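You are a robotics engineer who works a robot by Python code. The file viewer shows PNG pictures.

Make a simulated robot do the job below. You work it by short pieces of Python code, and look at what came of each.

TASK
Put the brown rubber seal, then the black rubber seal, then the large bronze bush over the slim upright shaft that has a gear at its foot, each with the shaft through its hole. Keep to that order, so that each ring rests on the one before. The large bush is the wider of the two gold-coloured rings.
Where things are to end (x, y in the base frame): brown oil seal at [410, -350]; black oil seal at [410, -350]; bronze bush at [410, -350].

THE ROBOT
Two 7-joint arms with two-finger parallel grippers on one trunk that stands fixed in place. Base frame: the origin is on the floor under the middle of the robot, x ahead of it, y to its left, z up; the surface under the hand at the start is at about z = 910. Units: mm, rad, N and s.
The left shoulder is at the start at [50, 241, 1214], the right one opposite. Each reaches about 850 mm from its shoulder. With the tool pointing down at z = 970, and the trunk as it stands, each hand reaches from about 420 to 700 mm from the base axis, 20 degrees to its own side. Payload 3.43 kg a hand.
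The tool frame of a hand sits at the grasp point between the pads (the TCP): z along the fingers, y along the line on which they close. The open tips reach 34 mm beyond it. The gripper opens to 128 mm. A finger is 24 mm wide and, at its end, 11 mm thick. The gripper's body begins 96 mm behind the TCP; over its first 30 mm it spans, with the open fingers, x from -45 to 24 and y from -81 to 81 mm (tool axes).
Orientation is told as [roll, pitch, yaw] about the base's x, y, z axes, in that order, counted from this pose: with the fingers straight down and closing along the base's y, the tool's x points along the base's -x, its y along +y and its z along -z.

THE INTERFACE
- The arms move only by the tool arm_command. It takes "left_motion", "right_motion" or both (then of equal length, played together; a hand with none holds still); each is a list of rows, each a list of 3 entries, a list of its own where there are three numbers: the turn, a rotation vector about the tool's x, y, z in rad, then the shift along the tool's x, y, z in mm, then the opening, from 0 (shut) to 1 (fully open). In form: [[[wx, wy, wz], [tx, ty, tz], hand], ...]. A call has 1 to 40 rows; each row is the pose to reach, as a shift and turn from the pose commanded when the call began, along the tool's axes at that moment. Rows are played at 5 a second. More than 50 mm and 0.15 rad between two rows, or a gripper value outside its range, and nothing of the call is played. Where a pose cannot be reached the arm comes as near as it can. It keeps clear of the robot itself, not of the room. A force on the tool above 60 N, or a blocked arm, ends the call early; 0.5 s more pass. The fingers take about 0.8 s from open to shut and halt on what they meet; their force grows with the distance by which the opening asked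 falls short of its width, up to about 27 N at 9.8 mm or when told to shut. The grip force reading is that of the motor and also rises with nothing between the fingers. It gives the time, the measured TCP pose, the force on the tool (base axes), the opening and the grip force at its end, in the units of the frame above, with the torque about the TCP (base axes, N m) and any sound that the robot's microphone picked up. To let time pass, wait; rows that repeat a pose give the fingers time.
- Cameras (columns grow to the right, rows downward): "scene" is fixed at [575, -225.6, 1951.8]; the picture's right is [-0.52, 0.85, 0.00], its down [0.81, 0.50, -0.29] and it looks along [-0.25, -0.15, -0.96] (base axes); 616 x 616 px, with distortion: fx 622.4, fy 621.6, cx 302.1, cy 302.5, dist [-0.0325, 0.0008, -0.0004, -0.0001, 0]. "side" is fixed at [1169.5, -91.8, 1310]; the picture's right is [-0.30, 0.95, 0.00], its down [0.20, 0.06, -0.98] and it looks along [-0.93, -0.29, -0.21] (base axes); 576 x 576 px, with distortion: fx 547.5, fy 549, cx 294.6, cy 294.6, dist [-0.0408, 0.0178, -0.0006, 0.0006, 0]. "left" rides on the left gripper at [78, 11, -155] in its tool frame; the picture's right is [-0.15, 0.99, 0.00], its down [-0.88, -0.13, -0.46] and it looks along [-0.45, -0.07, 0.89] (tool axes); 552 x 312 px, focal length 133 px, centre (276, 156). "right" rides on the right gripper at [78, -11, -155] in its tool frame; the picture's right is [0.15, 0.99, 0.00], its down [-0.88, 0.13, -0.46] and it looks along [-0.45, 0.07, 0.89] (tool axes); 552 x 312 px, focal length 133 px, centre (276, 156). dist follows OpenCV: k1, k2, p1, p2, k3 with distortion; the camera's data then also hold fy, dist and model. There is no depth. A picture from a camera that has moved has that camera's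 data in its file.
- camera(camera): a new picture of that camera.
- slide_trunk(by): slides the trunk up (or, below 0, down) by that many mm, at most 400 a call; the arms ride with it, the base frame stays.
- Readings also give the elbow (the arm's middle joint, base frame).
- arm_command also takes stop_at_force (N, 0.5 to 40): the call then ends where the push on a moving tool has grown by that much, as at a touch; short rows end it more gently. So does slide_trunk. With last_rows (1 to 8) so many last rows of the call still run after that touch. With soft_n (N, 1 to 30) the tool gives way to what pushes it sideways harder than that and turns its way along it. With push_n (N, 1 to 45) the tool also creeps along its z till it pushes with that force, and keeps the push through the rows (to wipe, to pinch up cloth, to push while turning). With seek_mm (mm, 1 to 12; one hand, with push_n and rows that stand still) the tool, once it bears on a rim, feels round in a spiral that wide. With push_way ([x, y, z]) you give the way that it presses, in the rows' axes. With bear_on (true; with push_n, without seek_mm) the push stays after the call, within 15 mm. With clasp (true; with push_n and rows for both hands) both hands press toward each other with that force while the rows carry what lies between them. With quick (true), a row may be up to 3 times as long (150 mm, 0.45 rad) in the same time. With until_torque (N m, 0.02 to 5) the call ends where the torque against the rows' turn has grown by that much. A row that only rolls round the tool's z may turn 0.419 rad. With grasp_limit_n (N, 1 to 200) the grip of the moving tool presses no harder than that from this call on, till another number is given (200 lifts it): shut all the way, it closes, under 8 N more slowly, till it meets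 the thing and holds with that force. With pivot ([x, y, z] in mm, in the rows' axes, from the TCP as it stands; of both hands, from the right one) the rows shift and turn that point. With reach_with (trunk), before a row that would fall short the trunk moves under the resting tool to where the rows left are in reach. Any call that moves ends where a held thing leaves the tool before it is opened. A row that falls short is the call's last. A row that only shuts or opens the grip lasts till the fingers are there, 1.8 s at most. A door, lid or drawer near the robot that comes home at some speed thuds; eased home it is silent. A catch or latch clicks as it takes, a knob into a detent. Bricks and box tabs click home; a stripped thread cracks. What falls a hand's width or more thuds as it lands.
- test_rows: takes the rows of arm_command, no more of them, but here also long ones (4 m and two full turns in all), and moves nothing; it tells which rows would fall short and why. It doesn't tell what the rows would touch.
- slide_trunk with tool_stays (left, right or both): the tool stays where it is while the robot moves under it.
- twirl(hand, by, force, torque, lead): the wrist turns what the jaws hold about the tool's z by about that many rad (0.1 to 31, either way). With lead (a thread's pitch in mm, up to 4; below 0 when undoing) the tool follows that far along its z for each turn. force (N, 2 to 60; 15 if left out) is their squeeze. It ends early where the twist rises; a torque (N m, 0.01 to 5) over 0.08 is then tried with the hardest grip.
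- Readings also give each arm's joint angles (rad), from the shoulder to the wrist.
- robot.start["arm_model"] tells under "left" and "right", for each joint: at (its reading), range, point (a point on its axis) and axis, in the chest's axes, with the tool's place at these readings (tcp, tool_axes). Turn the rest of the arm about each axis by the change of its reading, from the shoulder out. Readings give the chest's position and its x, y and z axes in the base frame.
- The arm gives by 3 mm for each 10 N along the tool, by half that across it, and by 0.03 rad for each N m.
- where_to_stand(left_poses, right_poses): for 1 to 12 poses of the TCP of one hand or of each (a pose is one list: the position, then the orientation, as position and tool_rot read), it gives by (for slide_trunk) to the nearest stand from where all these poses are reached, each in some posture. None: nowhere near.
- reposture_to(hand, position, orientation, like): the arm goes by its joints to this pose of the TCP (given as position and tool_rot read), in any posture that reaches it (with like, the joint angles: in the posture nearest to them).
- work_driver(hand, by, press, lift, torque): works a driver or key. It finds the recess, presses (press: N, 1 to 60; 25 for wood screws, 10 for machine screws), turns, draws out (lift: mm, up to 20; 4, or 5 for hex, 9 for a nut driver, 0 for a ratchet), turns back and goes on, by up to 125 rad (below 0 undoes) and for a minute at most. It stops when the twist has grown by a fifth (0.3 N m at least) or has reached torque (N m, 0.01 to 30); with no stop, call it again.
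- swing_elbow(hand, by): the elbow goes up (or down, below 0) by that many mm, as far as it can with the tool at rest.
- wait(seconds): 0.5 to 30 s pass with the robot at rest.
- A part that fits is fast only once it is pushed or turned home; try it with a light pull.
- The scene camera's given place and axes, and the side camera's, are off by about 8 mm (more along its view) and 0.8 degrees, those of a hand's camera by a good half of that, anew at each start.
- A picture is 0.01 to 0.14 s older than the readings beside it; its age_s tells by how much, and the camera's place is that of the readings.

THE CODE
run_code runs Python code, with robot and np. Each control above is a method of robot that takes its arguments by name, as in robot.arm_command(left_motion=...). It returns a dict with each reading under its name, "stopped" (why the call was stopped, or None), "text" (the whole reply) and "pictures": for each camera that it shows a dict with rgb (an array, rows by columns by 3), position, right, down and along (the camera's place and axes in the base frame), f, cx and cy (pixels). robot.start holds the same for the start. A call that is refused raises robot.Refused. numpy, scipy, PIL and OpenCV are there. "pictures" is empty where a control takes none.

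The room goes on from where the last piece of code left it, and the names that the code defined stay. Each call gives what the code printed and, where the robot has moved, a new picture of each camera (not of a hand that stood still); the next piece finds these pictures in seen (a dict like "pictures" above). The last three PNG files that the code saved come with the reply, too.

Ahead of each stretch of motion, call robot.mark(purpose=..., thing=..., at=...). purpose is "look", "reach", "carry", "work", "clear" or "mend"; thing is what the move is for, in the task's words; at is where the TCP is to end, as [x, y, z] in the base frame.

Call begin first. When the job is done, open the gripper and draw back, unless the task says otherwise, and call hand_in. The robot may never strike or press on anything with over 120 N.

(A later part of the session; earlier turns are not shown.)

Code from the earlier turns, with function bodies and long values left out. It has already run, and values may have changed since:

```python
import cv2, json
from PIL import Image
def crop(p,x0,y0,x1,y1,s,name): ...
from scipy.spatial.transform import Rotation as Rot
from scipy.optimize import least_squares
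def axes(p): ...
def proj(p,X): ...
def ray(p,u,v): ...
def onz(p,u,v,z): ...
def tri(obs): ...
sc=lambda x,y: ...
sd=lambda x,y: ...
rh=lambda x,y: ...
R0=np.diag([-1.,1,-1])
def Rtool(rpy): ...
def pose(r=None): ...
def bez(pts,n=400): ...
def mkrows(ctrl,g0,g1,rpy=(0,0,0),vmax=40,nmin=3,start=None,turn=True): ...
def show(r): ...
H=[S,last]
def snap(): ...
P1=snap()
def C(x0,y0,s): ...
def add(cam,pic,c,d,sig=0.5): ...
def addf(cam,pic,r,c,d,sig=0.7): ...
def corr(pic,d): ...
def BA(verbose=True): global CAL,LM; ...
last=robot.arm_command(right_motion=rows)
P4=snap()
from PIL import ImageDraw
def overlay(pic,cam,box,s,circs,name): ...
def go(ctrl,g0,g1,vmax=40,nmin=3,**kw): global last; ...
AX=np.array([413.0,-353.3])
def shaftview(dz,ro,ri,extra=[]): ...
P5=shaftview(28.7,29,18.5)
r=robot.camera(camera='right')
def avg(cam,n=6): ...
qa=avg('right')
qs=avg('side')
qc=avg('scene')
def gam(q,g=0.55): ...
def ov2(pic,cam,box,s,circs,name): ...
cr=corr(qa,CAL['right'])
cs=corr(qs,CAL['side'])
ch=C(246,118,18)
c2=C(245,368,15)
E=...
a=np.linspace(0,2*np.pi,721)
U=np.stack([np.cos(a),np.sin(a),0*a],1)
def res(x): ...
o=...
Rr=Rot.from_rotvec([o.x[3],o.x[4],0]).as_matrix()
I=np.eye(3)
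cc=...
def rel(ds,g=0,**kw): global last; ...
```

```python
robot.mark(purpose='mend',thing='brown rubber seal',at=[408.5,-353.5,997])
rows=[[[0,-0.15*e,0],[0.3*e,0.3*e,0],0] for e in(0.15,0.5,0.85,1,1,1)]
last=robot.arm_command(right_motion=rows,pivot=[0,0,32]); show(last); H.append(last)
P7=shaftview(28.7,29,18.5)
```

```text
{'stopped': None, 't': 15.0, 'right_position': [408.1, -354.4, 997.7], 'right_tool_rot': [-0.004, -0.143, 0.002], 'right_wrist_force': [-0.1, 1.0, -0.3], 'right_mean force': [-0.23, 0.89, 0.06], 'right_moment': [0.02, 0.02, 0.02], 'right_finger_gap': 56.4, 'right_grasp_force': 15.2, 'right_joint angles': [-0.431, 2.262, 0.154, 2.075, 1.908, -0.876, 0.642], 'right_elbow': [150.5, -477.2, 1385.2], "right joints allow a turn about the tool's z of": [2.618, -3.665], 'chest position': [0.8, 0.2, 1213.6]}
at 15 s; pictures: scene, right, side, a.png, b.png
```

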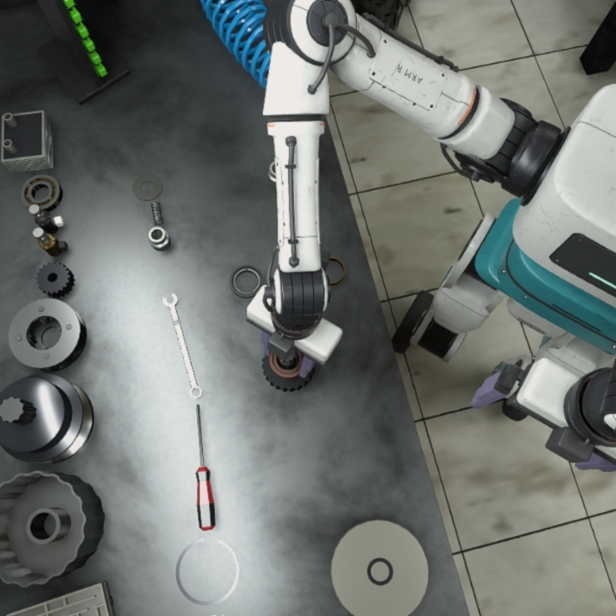

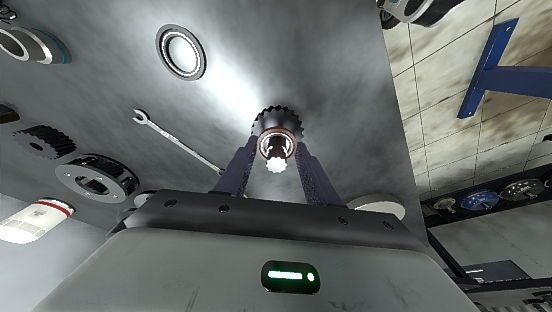

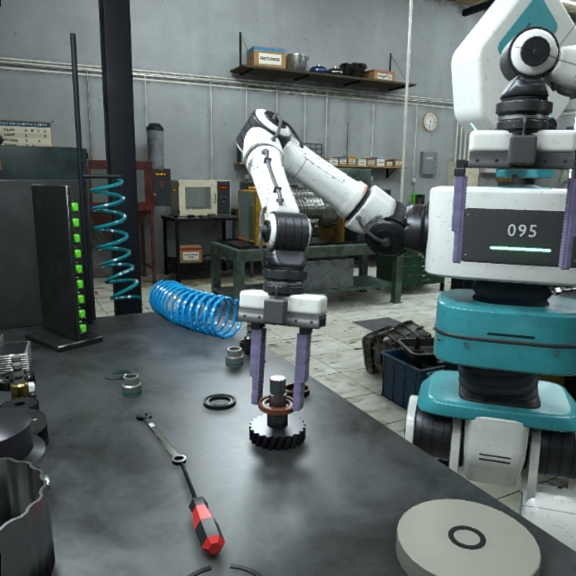

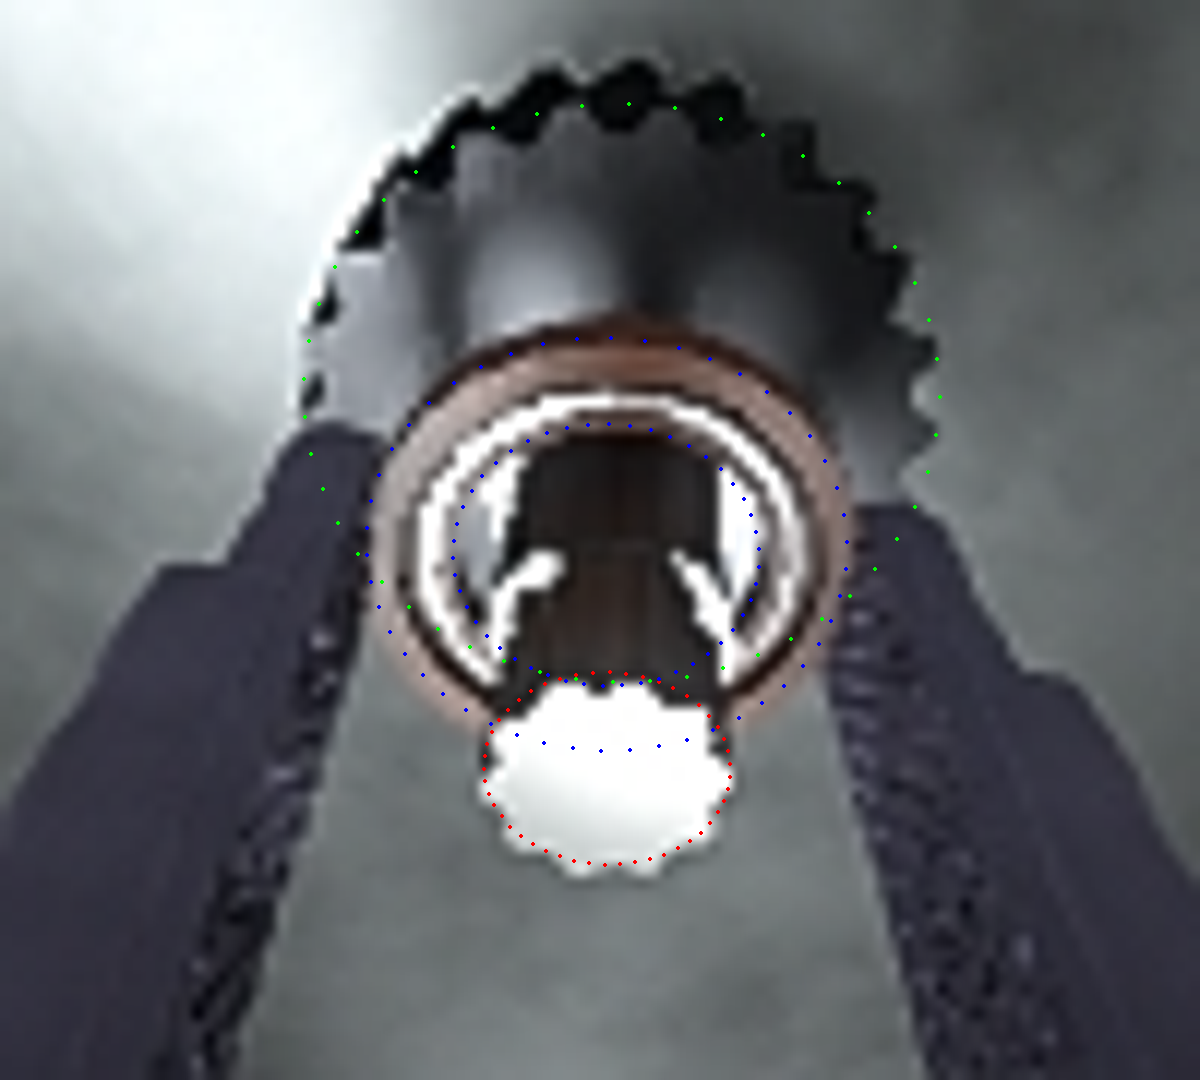

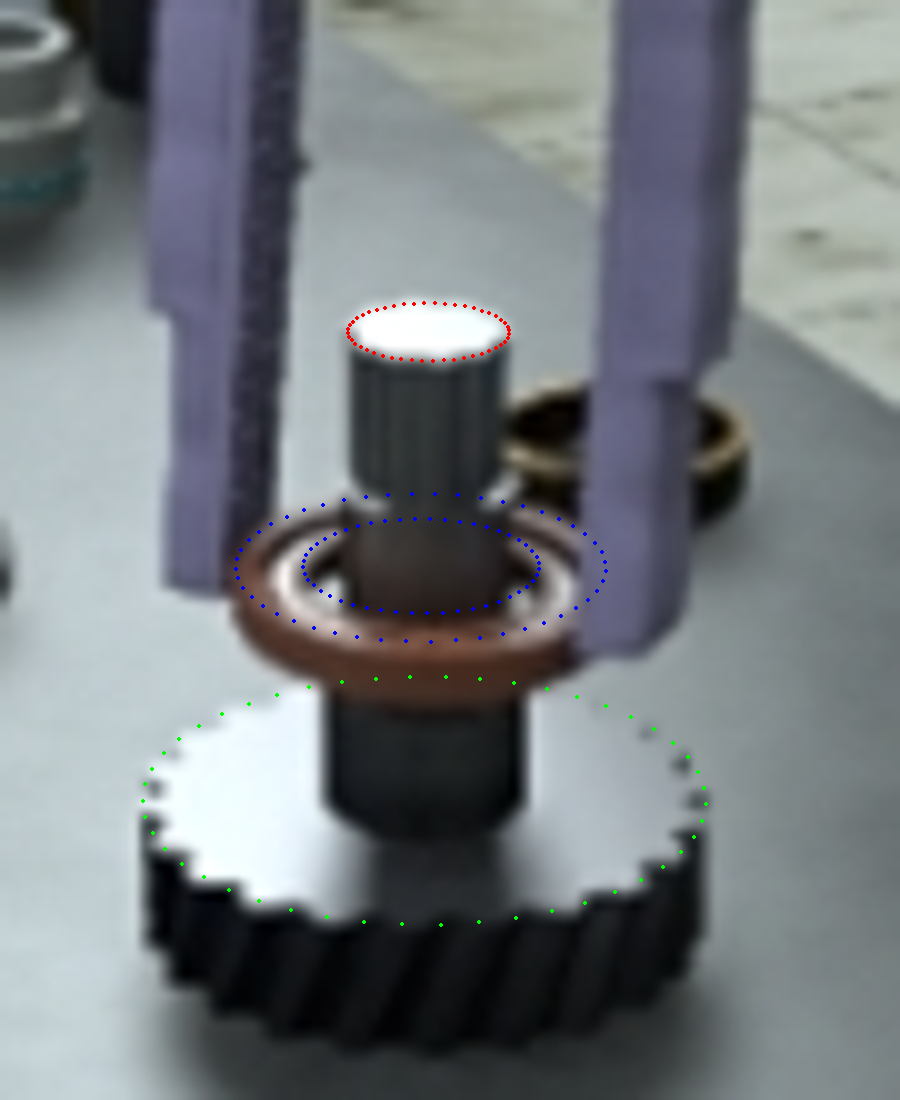

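```python
robot.mark(purpose='carry',thing='brown rubber seal',at=[408.2,-353.7,966])
Rc=Rtool([0,-0.15,0])
def rel(ds,g=0,**kw):
    global last
    rows=[[[0,0,0],(Rc.T@np.array(d,float)).tolist(),g] for d in ds]
    last=robot.arm_command(right_motion=rows,**kw); show(last); H.append(last)
    if 'sound' in last['text']: print(last['text'])
zs=[1,2.5,4,5.5,7,9,11,13,15,17,19,21,23,25,27,28.5,30,31.5]
rel([[0,0.7,-z] for z in zs],stop_at_force=3)
P8=shaftview(28.7,29,18.5)
```

```text
{'stopped': "stopped in row 6 (right hand): the force on the tool changed by as much as was asked; the commanded pose now lies on the row's line, as far along as the tool got", 't': 16.8, 'right_position': [408.1, -353.7, 991.9], 'right_tool_rot': [-0.007, -0.149, 0.001], 'right_wrist_force': [0.3, 0.3, -1.5], 'right_moment': [-0.01, -0.02, 0.01], 'right_finger_gap': 56.4, 'right_grasp_force': 16.3, 'right_joint angles': [-0.442, 2.265, 0.15, 2.086, 1.885, -0.857, 0.663], 'right_elbow': [154.0, -474.3, 1386.0], "right joints allow a turn about the tool's z of": [2.443, -3.665], 'chest position': [0.9, 0.1, 1213.5]}
at 17 s; pictures: scene, right, side, a.png, b.png
```

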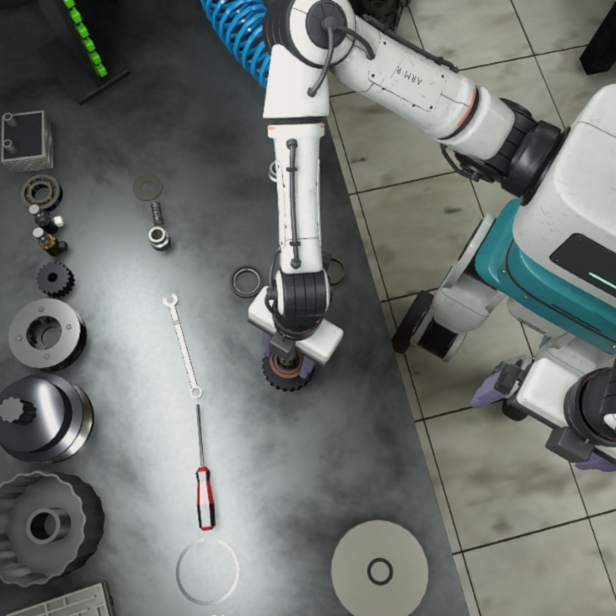

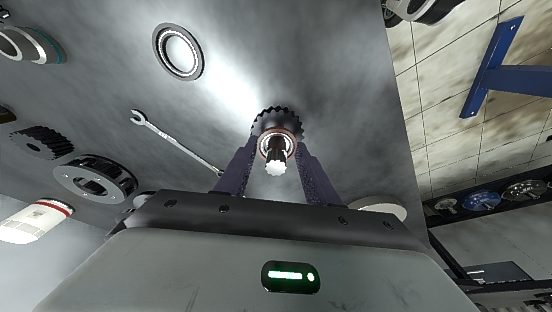

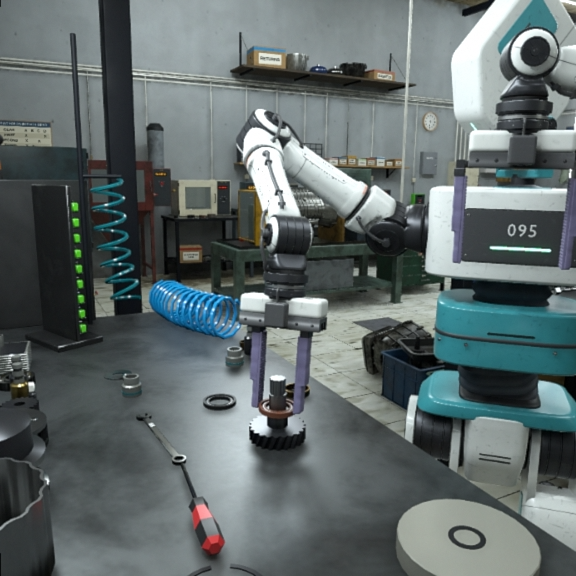

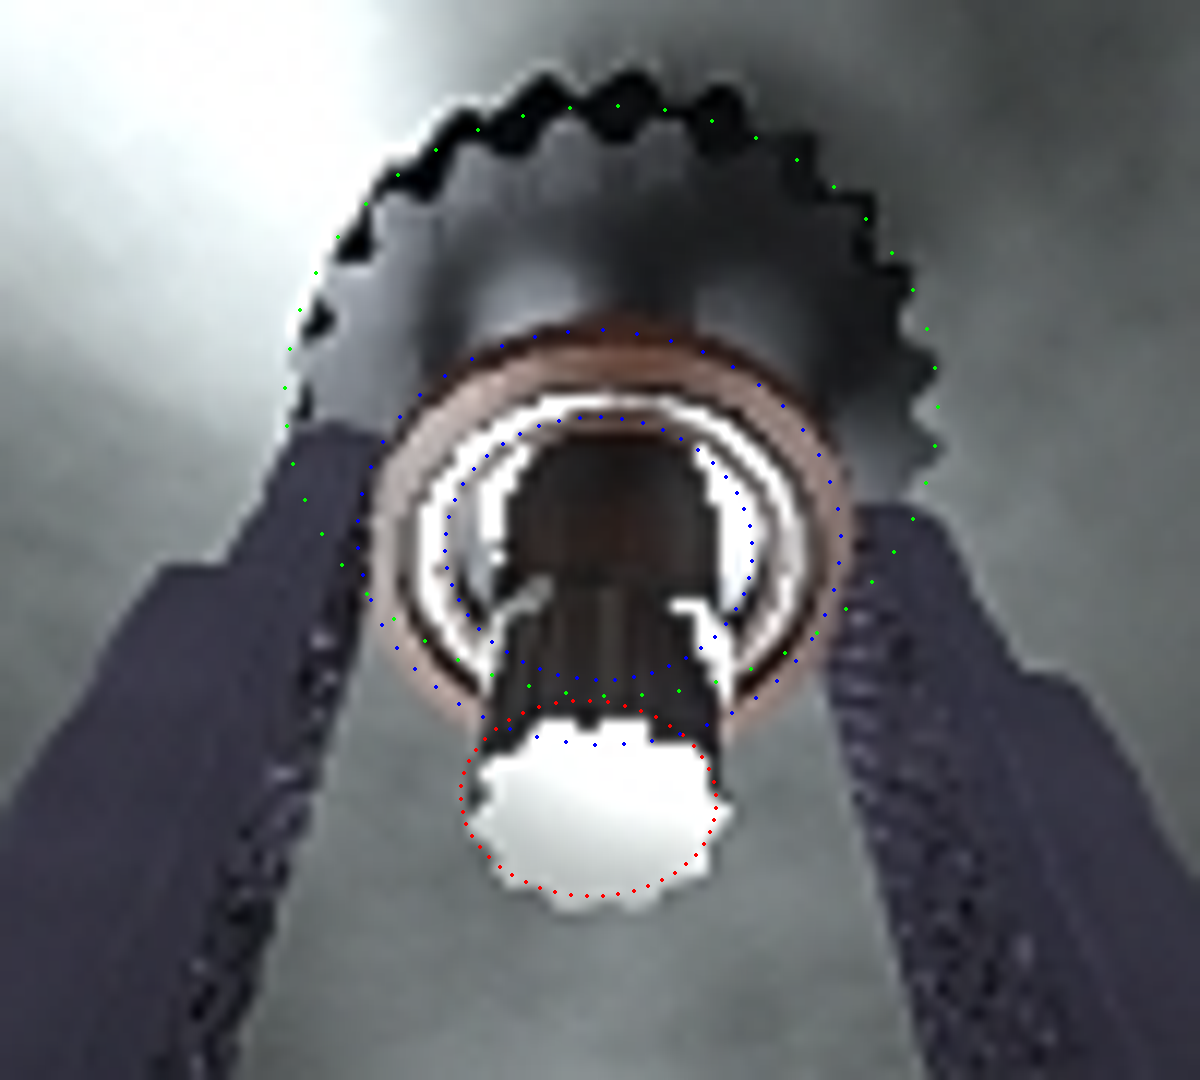

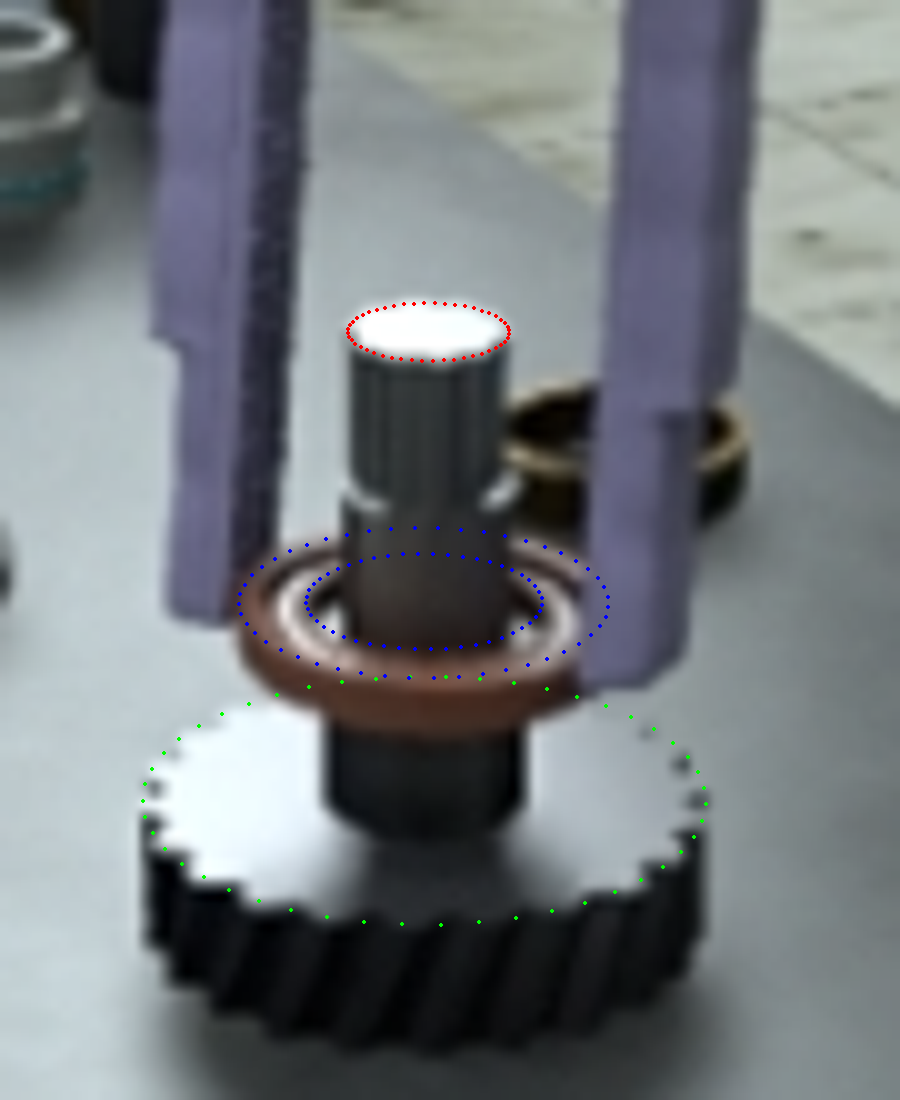

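```python
robot.mark(purpose='work',thing='brown rubber seal',at=[408.1,-353.7,987.5])
rel([[0,0,-z] for z in(1.5,3,4.5,4.5,4.5,4.5)])
P9=shaftview(28.7,29,18.5)
```

```text
{'stopped': None, 't': 18.0, 'right_position': [407.9, -353.4, 990.2], 'right_tool_rot': [-0.011, -0.158, 0.004], 'right_wrist_force': [1.0, -3.4, 6.8], 'right_mean force': [0.95, -2.28, 7.29], 'right_moment': [-0.08, -0.09, -0.04], 'right_finger_gap': 56.4, 'right_grasp_force': 15.5, 'right_joint angles': [-0.443, 2.267, 0.145, 2.093, 1.871, -0.846, 0.675], 'right_elbow': [154.0, -474.3, 1386.0], "right joints allow a turn about the tool's z of": [2.443, -3.665], 'chest position': [0.5, 0.3, 1213.6]}
at 18 s; pictures: scene, side, a.png, b.png
```

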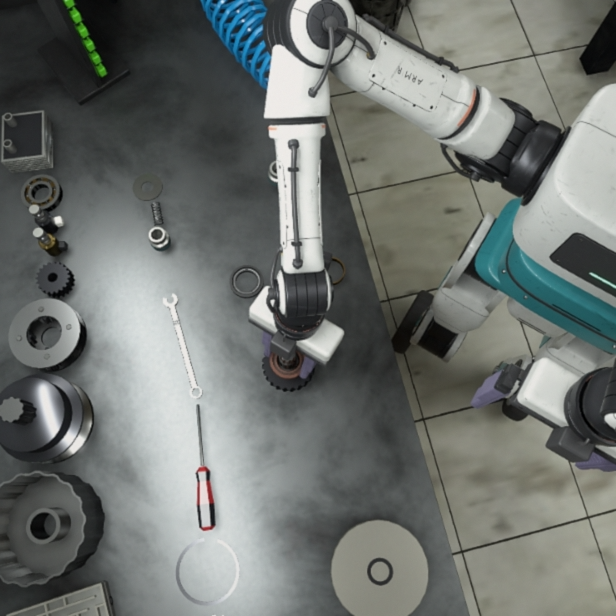

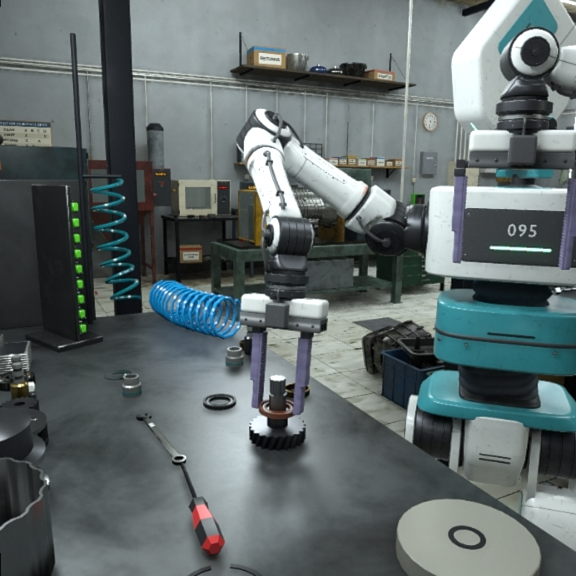

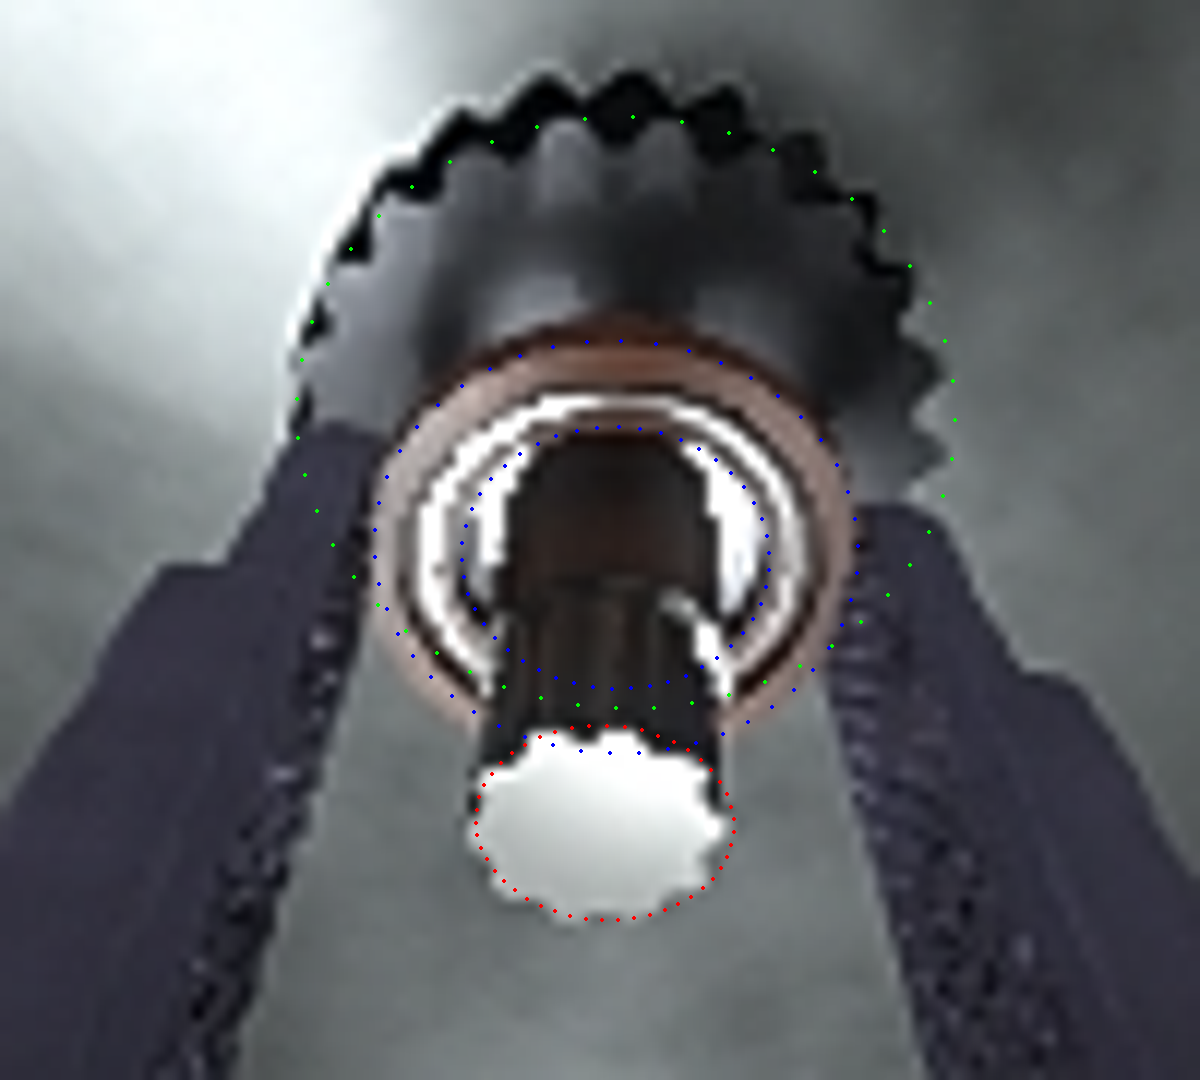

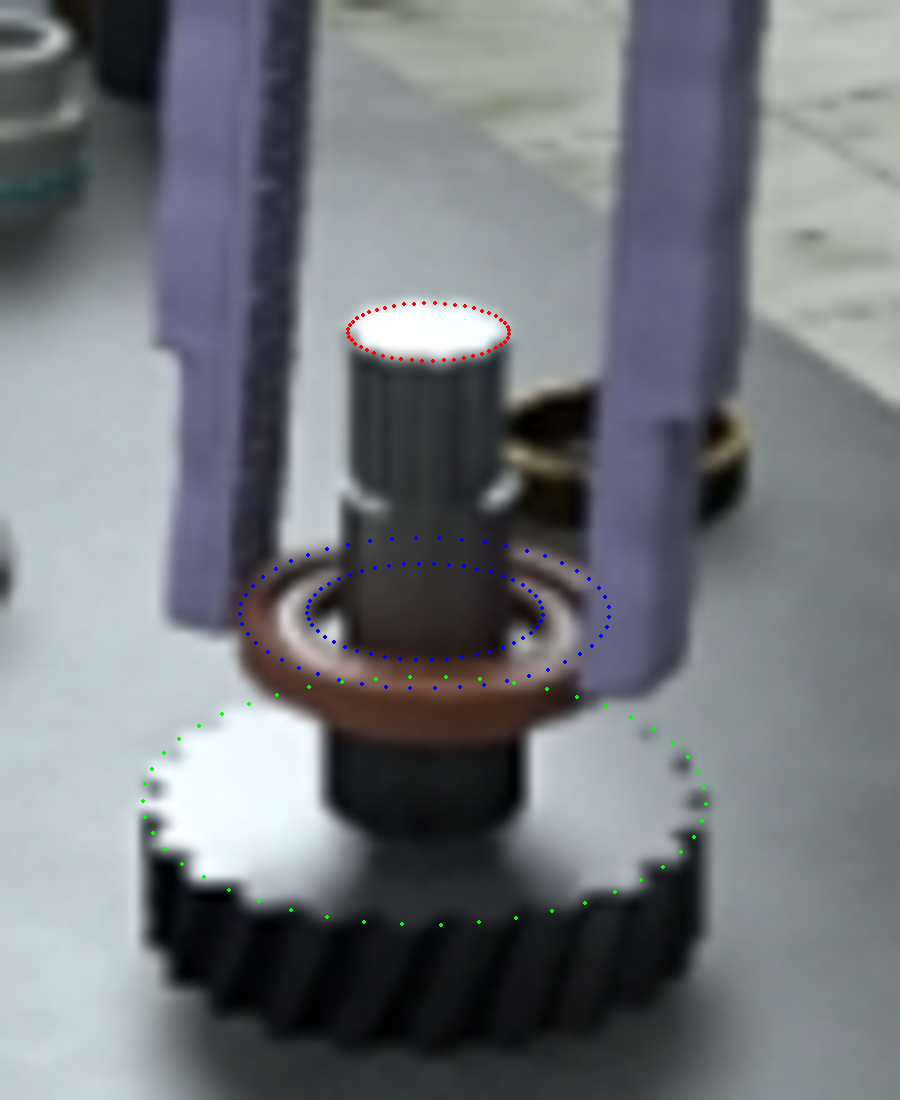

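```python
def clearance(pts,gap,ztop):
    m=1e9
    for p in pts:
        for s in(-1,1):
            dx=max(abs(p[0]-AX[0])-12,0); yc=p[1]+s*(gap/2+9); dy=max(abs(yc-AX[1])-9,0); d=np.hypot(dx,dy)
            for r,z in((14,1009),(29,ztop),(45,931)):
                m=min(m,np.hypot(max(d-r,0),max(p[2]-34-z,0)))
    return m
ctrl=[[385,-353.5,1025],[315,-360,1030],[324.5,-496,1030],[324.5,-496.3,980]]
print(clearance(bez([pose()[0]]+ctrl),86,963))
if clearance(bez([pose()[0]]+ctrl),86,963)>10:
    robot.mark(purpose='clear',thing='brown rubber seal',at=[408,-353.6,990.5])
    rows=[[[0,0,0],(Rc.T@np.array([0,0,2.8])).tolist(),g] for g in(0,0.68)]
    last=robot.arm_command(right_motion=rows); show(last)
    if last['right_finger_gap']>80:
        robot.mark(purpose='reach',thing='black rubber seal',at=[324.5,-496.3,945.5])
        rows,pts=mkrows(ctrl,.68,.68,vmax=32,start=(pose()[0],Rc))
        last=robot.arm_command(right_motion=rows); show(last); H.append(last); Rc=R0
Q=snap()
overlay(Q['right'],'right',(216,90,336,190),10,[([324.5,-496.3,917],29,'blue'),([324.5,-496.3,917],18.5,'blue')],'a.png')
crop(Q['side'],185,350,325,460,8,'b.png')
```

```text
13.665712786352533
{'stopped': None, 't': 19.1, 'right_position': [407.7, -354.0, 991.7], 'right_tool_rot': [-0.004, -0.15, 0.002], 'right_wrist_force': [-0.3, 1.1, 0.9], 'right_moment': [-0.01, -0.02, 0.01], 'right_finger_gap': 86.4, 'right_grasp_force': 0.1, 'right_joint angles': [-0.436, 2.257, 0.143, 2.091, 1.878, -0.852, 0.663], 'right_elbow': [154.9, -474.7, 1384.3], "right joints allow a turn about the tool's z of": [2.443, -3.665], 'chest position': [0.8, 0.1, 1213.6]}
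{'stopped': None, 't': 21.4, 'right_position': [325.1, -496.6, 979.2], 'right_tool_rot': [-0.003, 0.0, 0.0], 'right_wrist_force': [0.5, -0.2, 0.3], 'right_moment': [0.01, 0.0, -0.03], 'right_finger_gap': 86.4, 'right_grasp_force': 0.1, 'right_joint angles': [0.106, 2.026, -0.464, 1.953, 1.901, -1.108, 0.171], 'right_elbow': [55.6, -522.3, 1345.2], "right joints allow a turn about the tool's z of": [3.316, -3.142], 'chest position': [0.9, -0.0, 1213.6]}
at 21 s; pictures: scene, right, side, a.png, b.png
```

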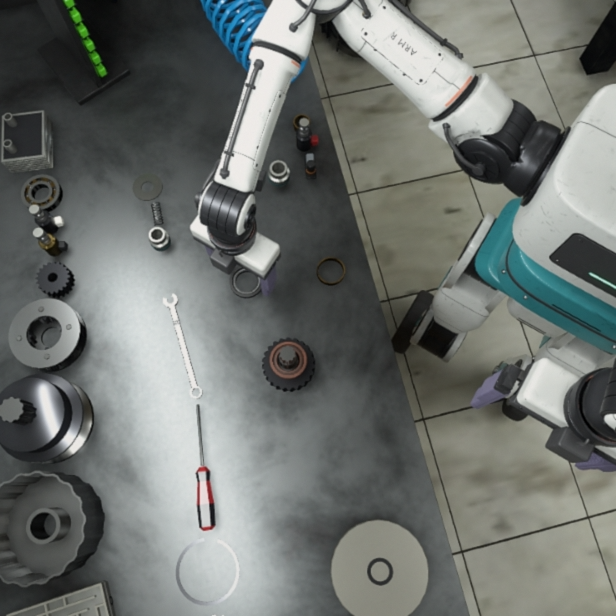

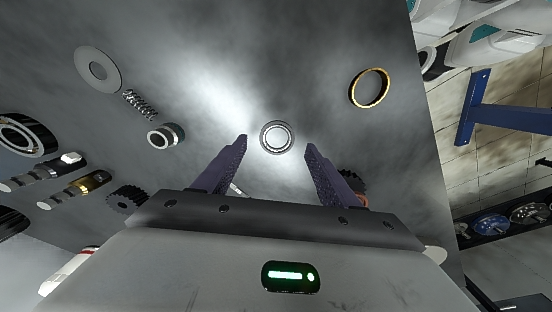

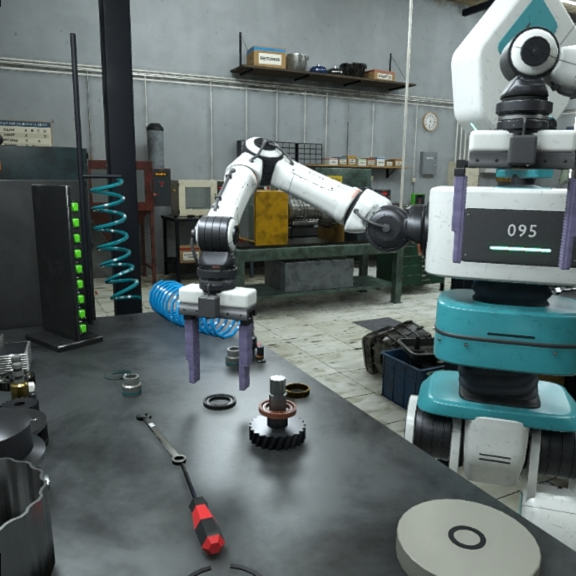

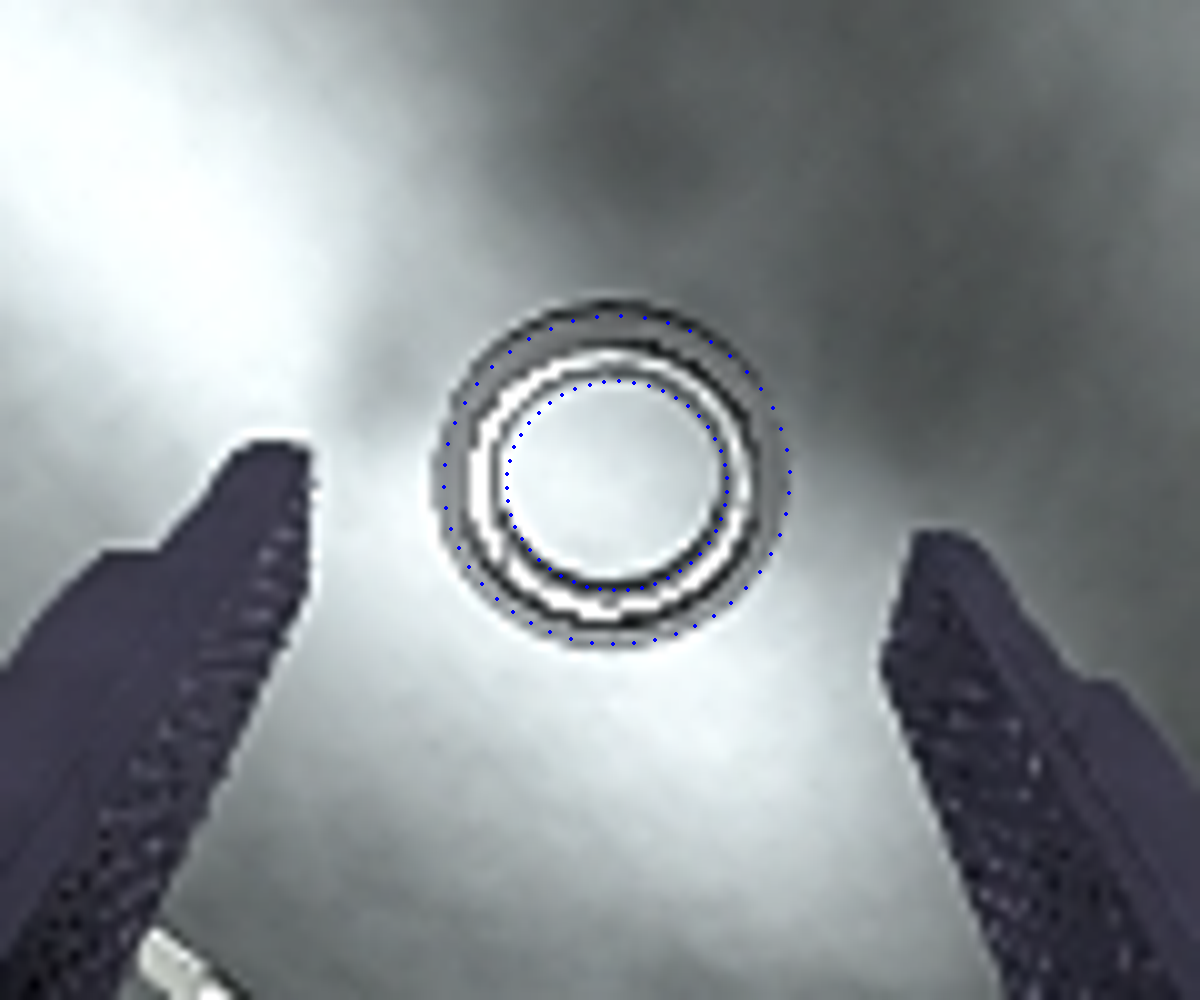

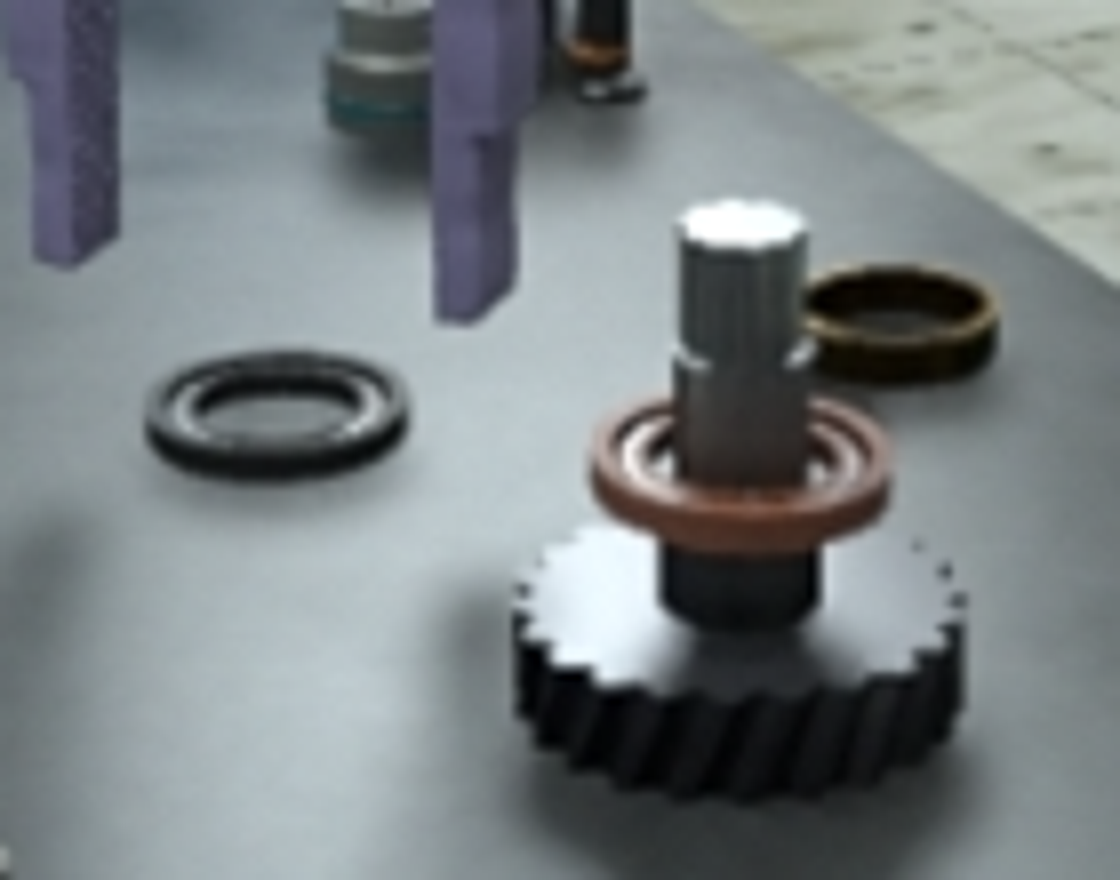

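```python
Qb=Q
go([[324.4,-497,962],[324.4,-497,944.6]],.68,.68,vmax=12,stop_at_force=4)
if last['stopped'] is None:
    last=robot.arm_command(right_motion=[[[0,0,0],[0,0,0],0]],grasp_limit_n=15); show(last); H.append(last)
Q=snap(); p,R=pose(); rc=p+R@[0,0,28.7]
overlay(Q['right'],'right',(216,100,336,200),10,[(rc,29,'blue'),(rc,18.5,'blue')],'a.png')
overlay(Q['side'],'side',(180,360,260,430),14,[(rc,29,'blue')],'b.png')
```

```text
{'stopped': None, 't': 23.3, 'right_position': [323.8, -495.1, 944.3], 'right_tool_rot': [-0.004, -0.003, -0.001], 'right_wrist_force': [0.1, 0.2, 0.3], 'right_moment': [0.0, 0.01, 0.0], 'right_finger_gap': 86.4, 'right_grasp_force': 0.0, 'right_joint angles': [0.03, 1.976, -0.469, 1.953, 1.822, -1.037, 0.209], 'right_elbow': [64.9, -529.2, 1330.2], "right joints allow a turn about the tool's z of": [3.316, -3.142], 'chest position': [0.3, 0.1, 1215.4]}
{'stopped': None, 't': 25.2, 'right_position': [323.8, -495.2, 944.2], 'right_tool_rot': [-0.004, -0.003, -0.001], 'right_wrist_force': [0.0, -0.5, -0.4], 'right_mean force': [-0.19, -0.15, 0.01], 'right_moment': [-0.03, -0.01, 0.01], 'right_finger_gap': 59.1, 'right_grasp_force': 13.3, 'right_joint angles': [0.03, 1.974, -0.469, 1.953, 1.822, -1.037, 0.209], 'right_elbow': [64.9, -529.2, 1330.2], "right joints allow a turn about the tool's z of": [3.316, -3.142], 'chest position': [0.3, 0.1, 1215.4]}
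at 25 s; pictures: scene, right, side, a.png, b.png
```

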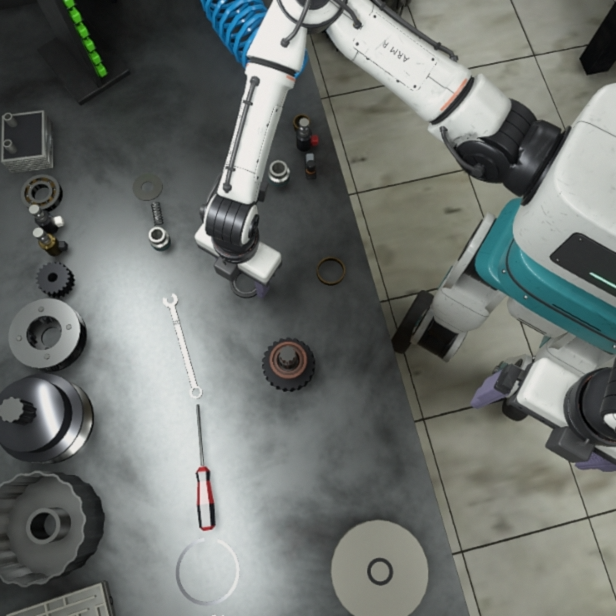

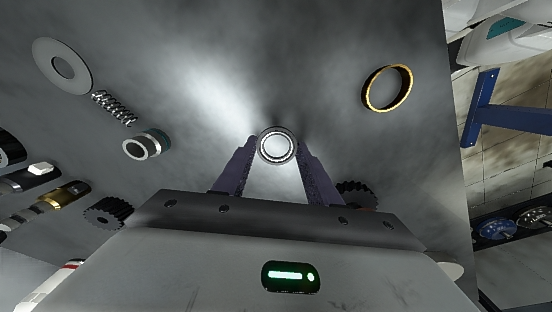

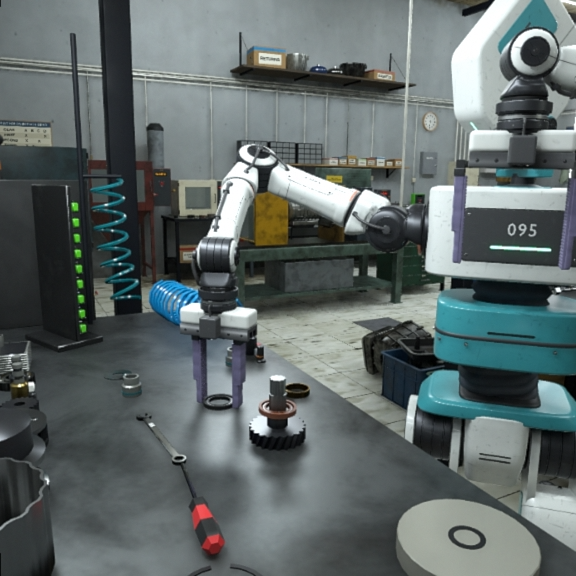

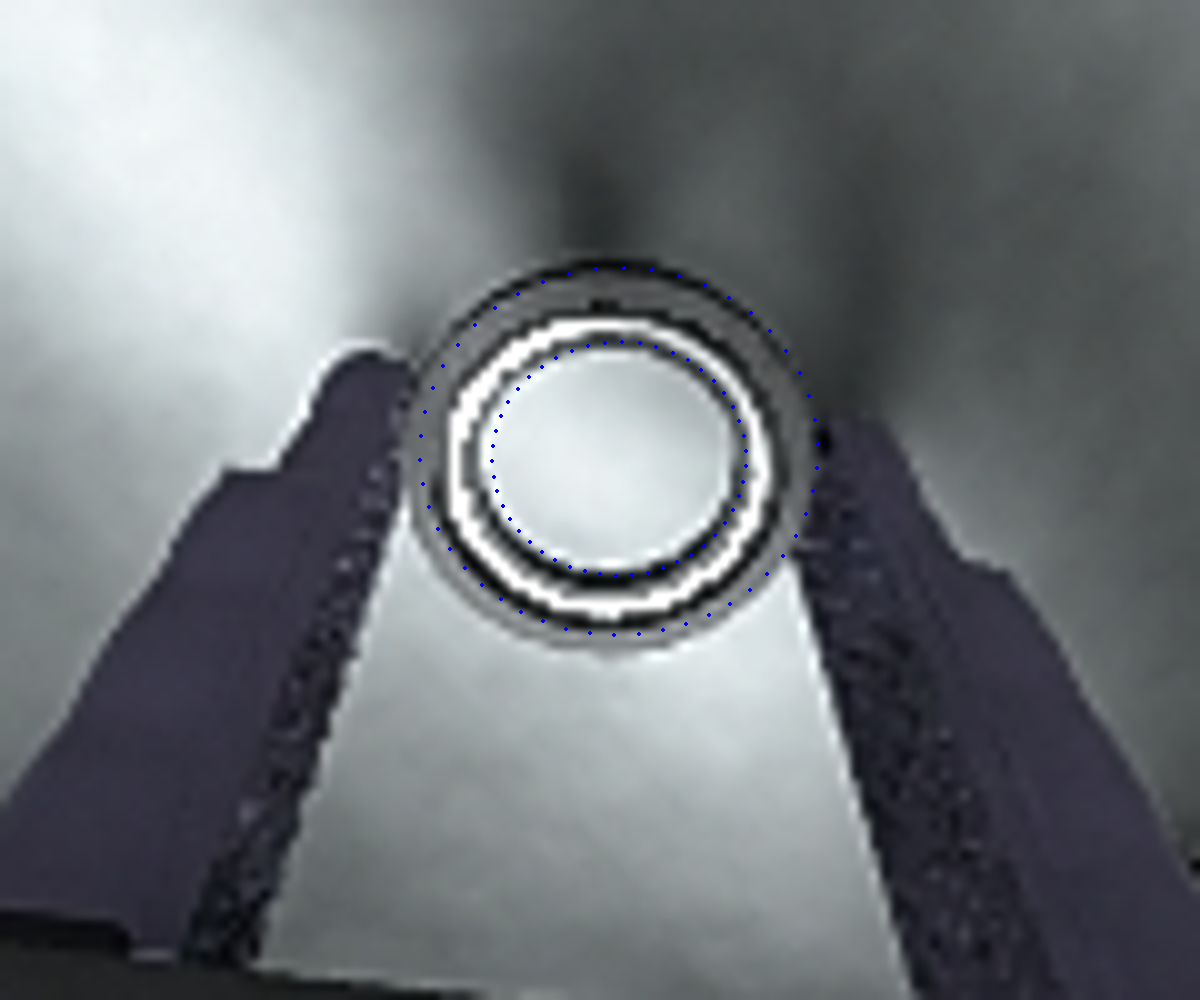

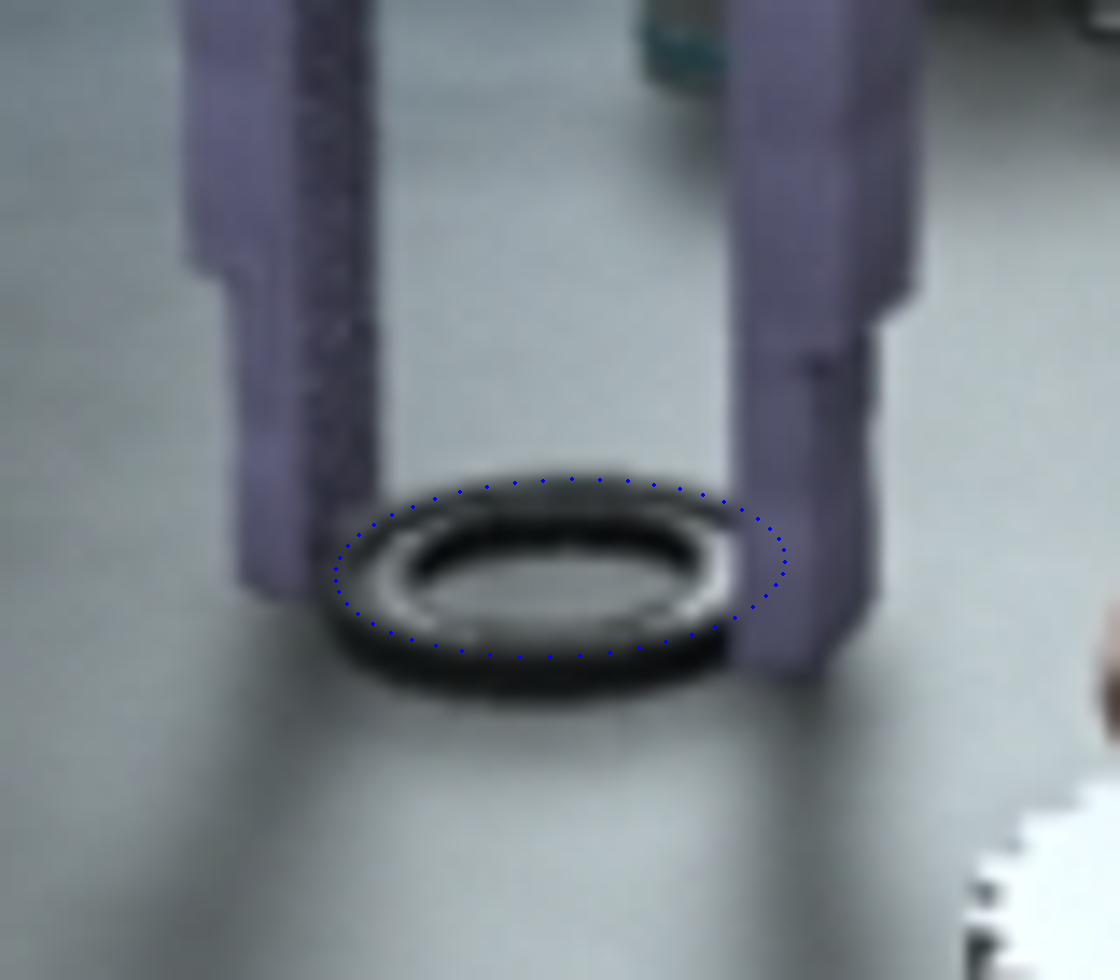

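```python
ctrl=[[324,-495,1040],[375,-413,1095],[412.6,-353.8,1080],[412.6,-353.8,1055]]
c=bez([pose()[0]]+ctrl); d=np.hypot(*(c[:,:2]-AX).T); m=np.hypot(np.maximum(d-65,0),np.maximum(c[:,2]-36-1008.5,0)).min(); print(m)
if m>9:
    robot.mark(purpose='carry',thing='black rubber seal',at=[412.6,-353.8,997])
    go(ctrl,0,0,vmax=34)
Q=shaftview(28.3,30,19.5)
```

```text
10.5
{'stopped': None, 't': 27.9, 'right_position': [414.5, -353.9, 1055.2], 'right_tool_rot': [-0.002, -0.003, -0.001], 'right_wrist_force': [-0.8, -0.9, 0.1], 'right_moment': [-0.03, -0.01, -0.03], 'right_finger_gap': 59.1, 'right_grasp_force': 13.0, 'right_joint angles': [-0.424, 2.332, 0.265, 1.899, 2.178, -1.145, 0.461], 'right_elbow': [155.8, -462.2, 1404.7], "right joints allow a turn about the tool's z of": [2.618, -3.665], 'chest position': [0.6, 0.1, 1213.7]}
at 28 s; pictures: scene, right, side, a.png, b.png
```

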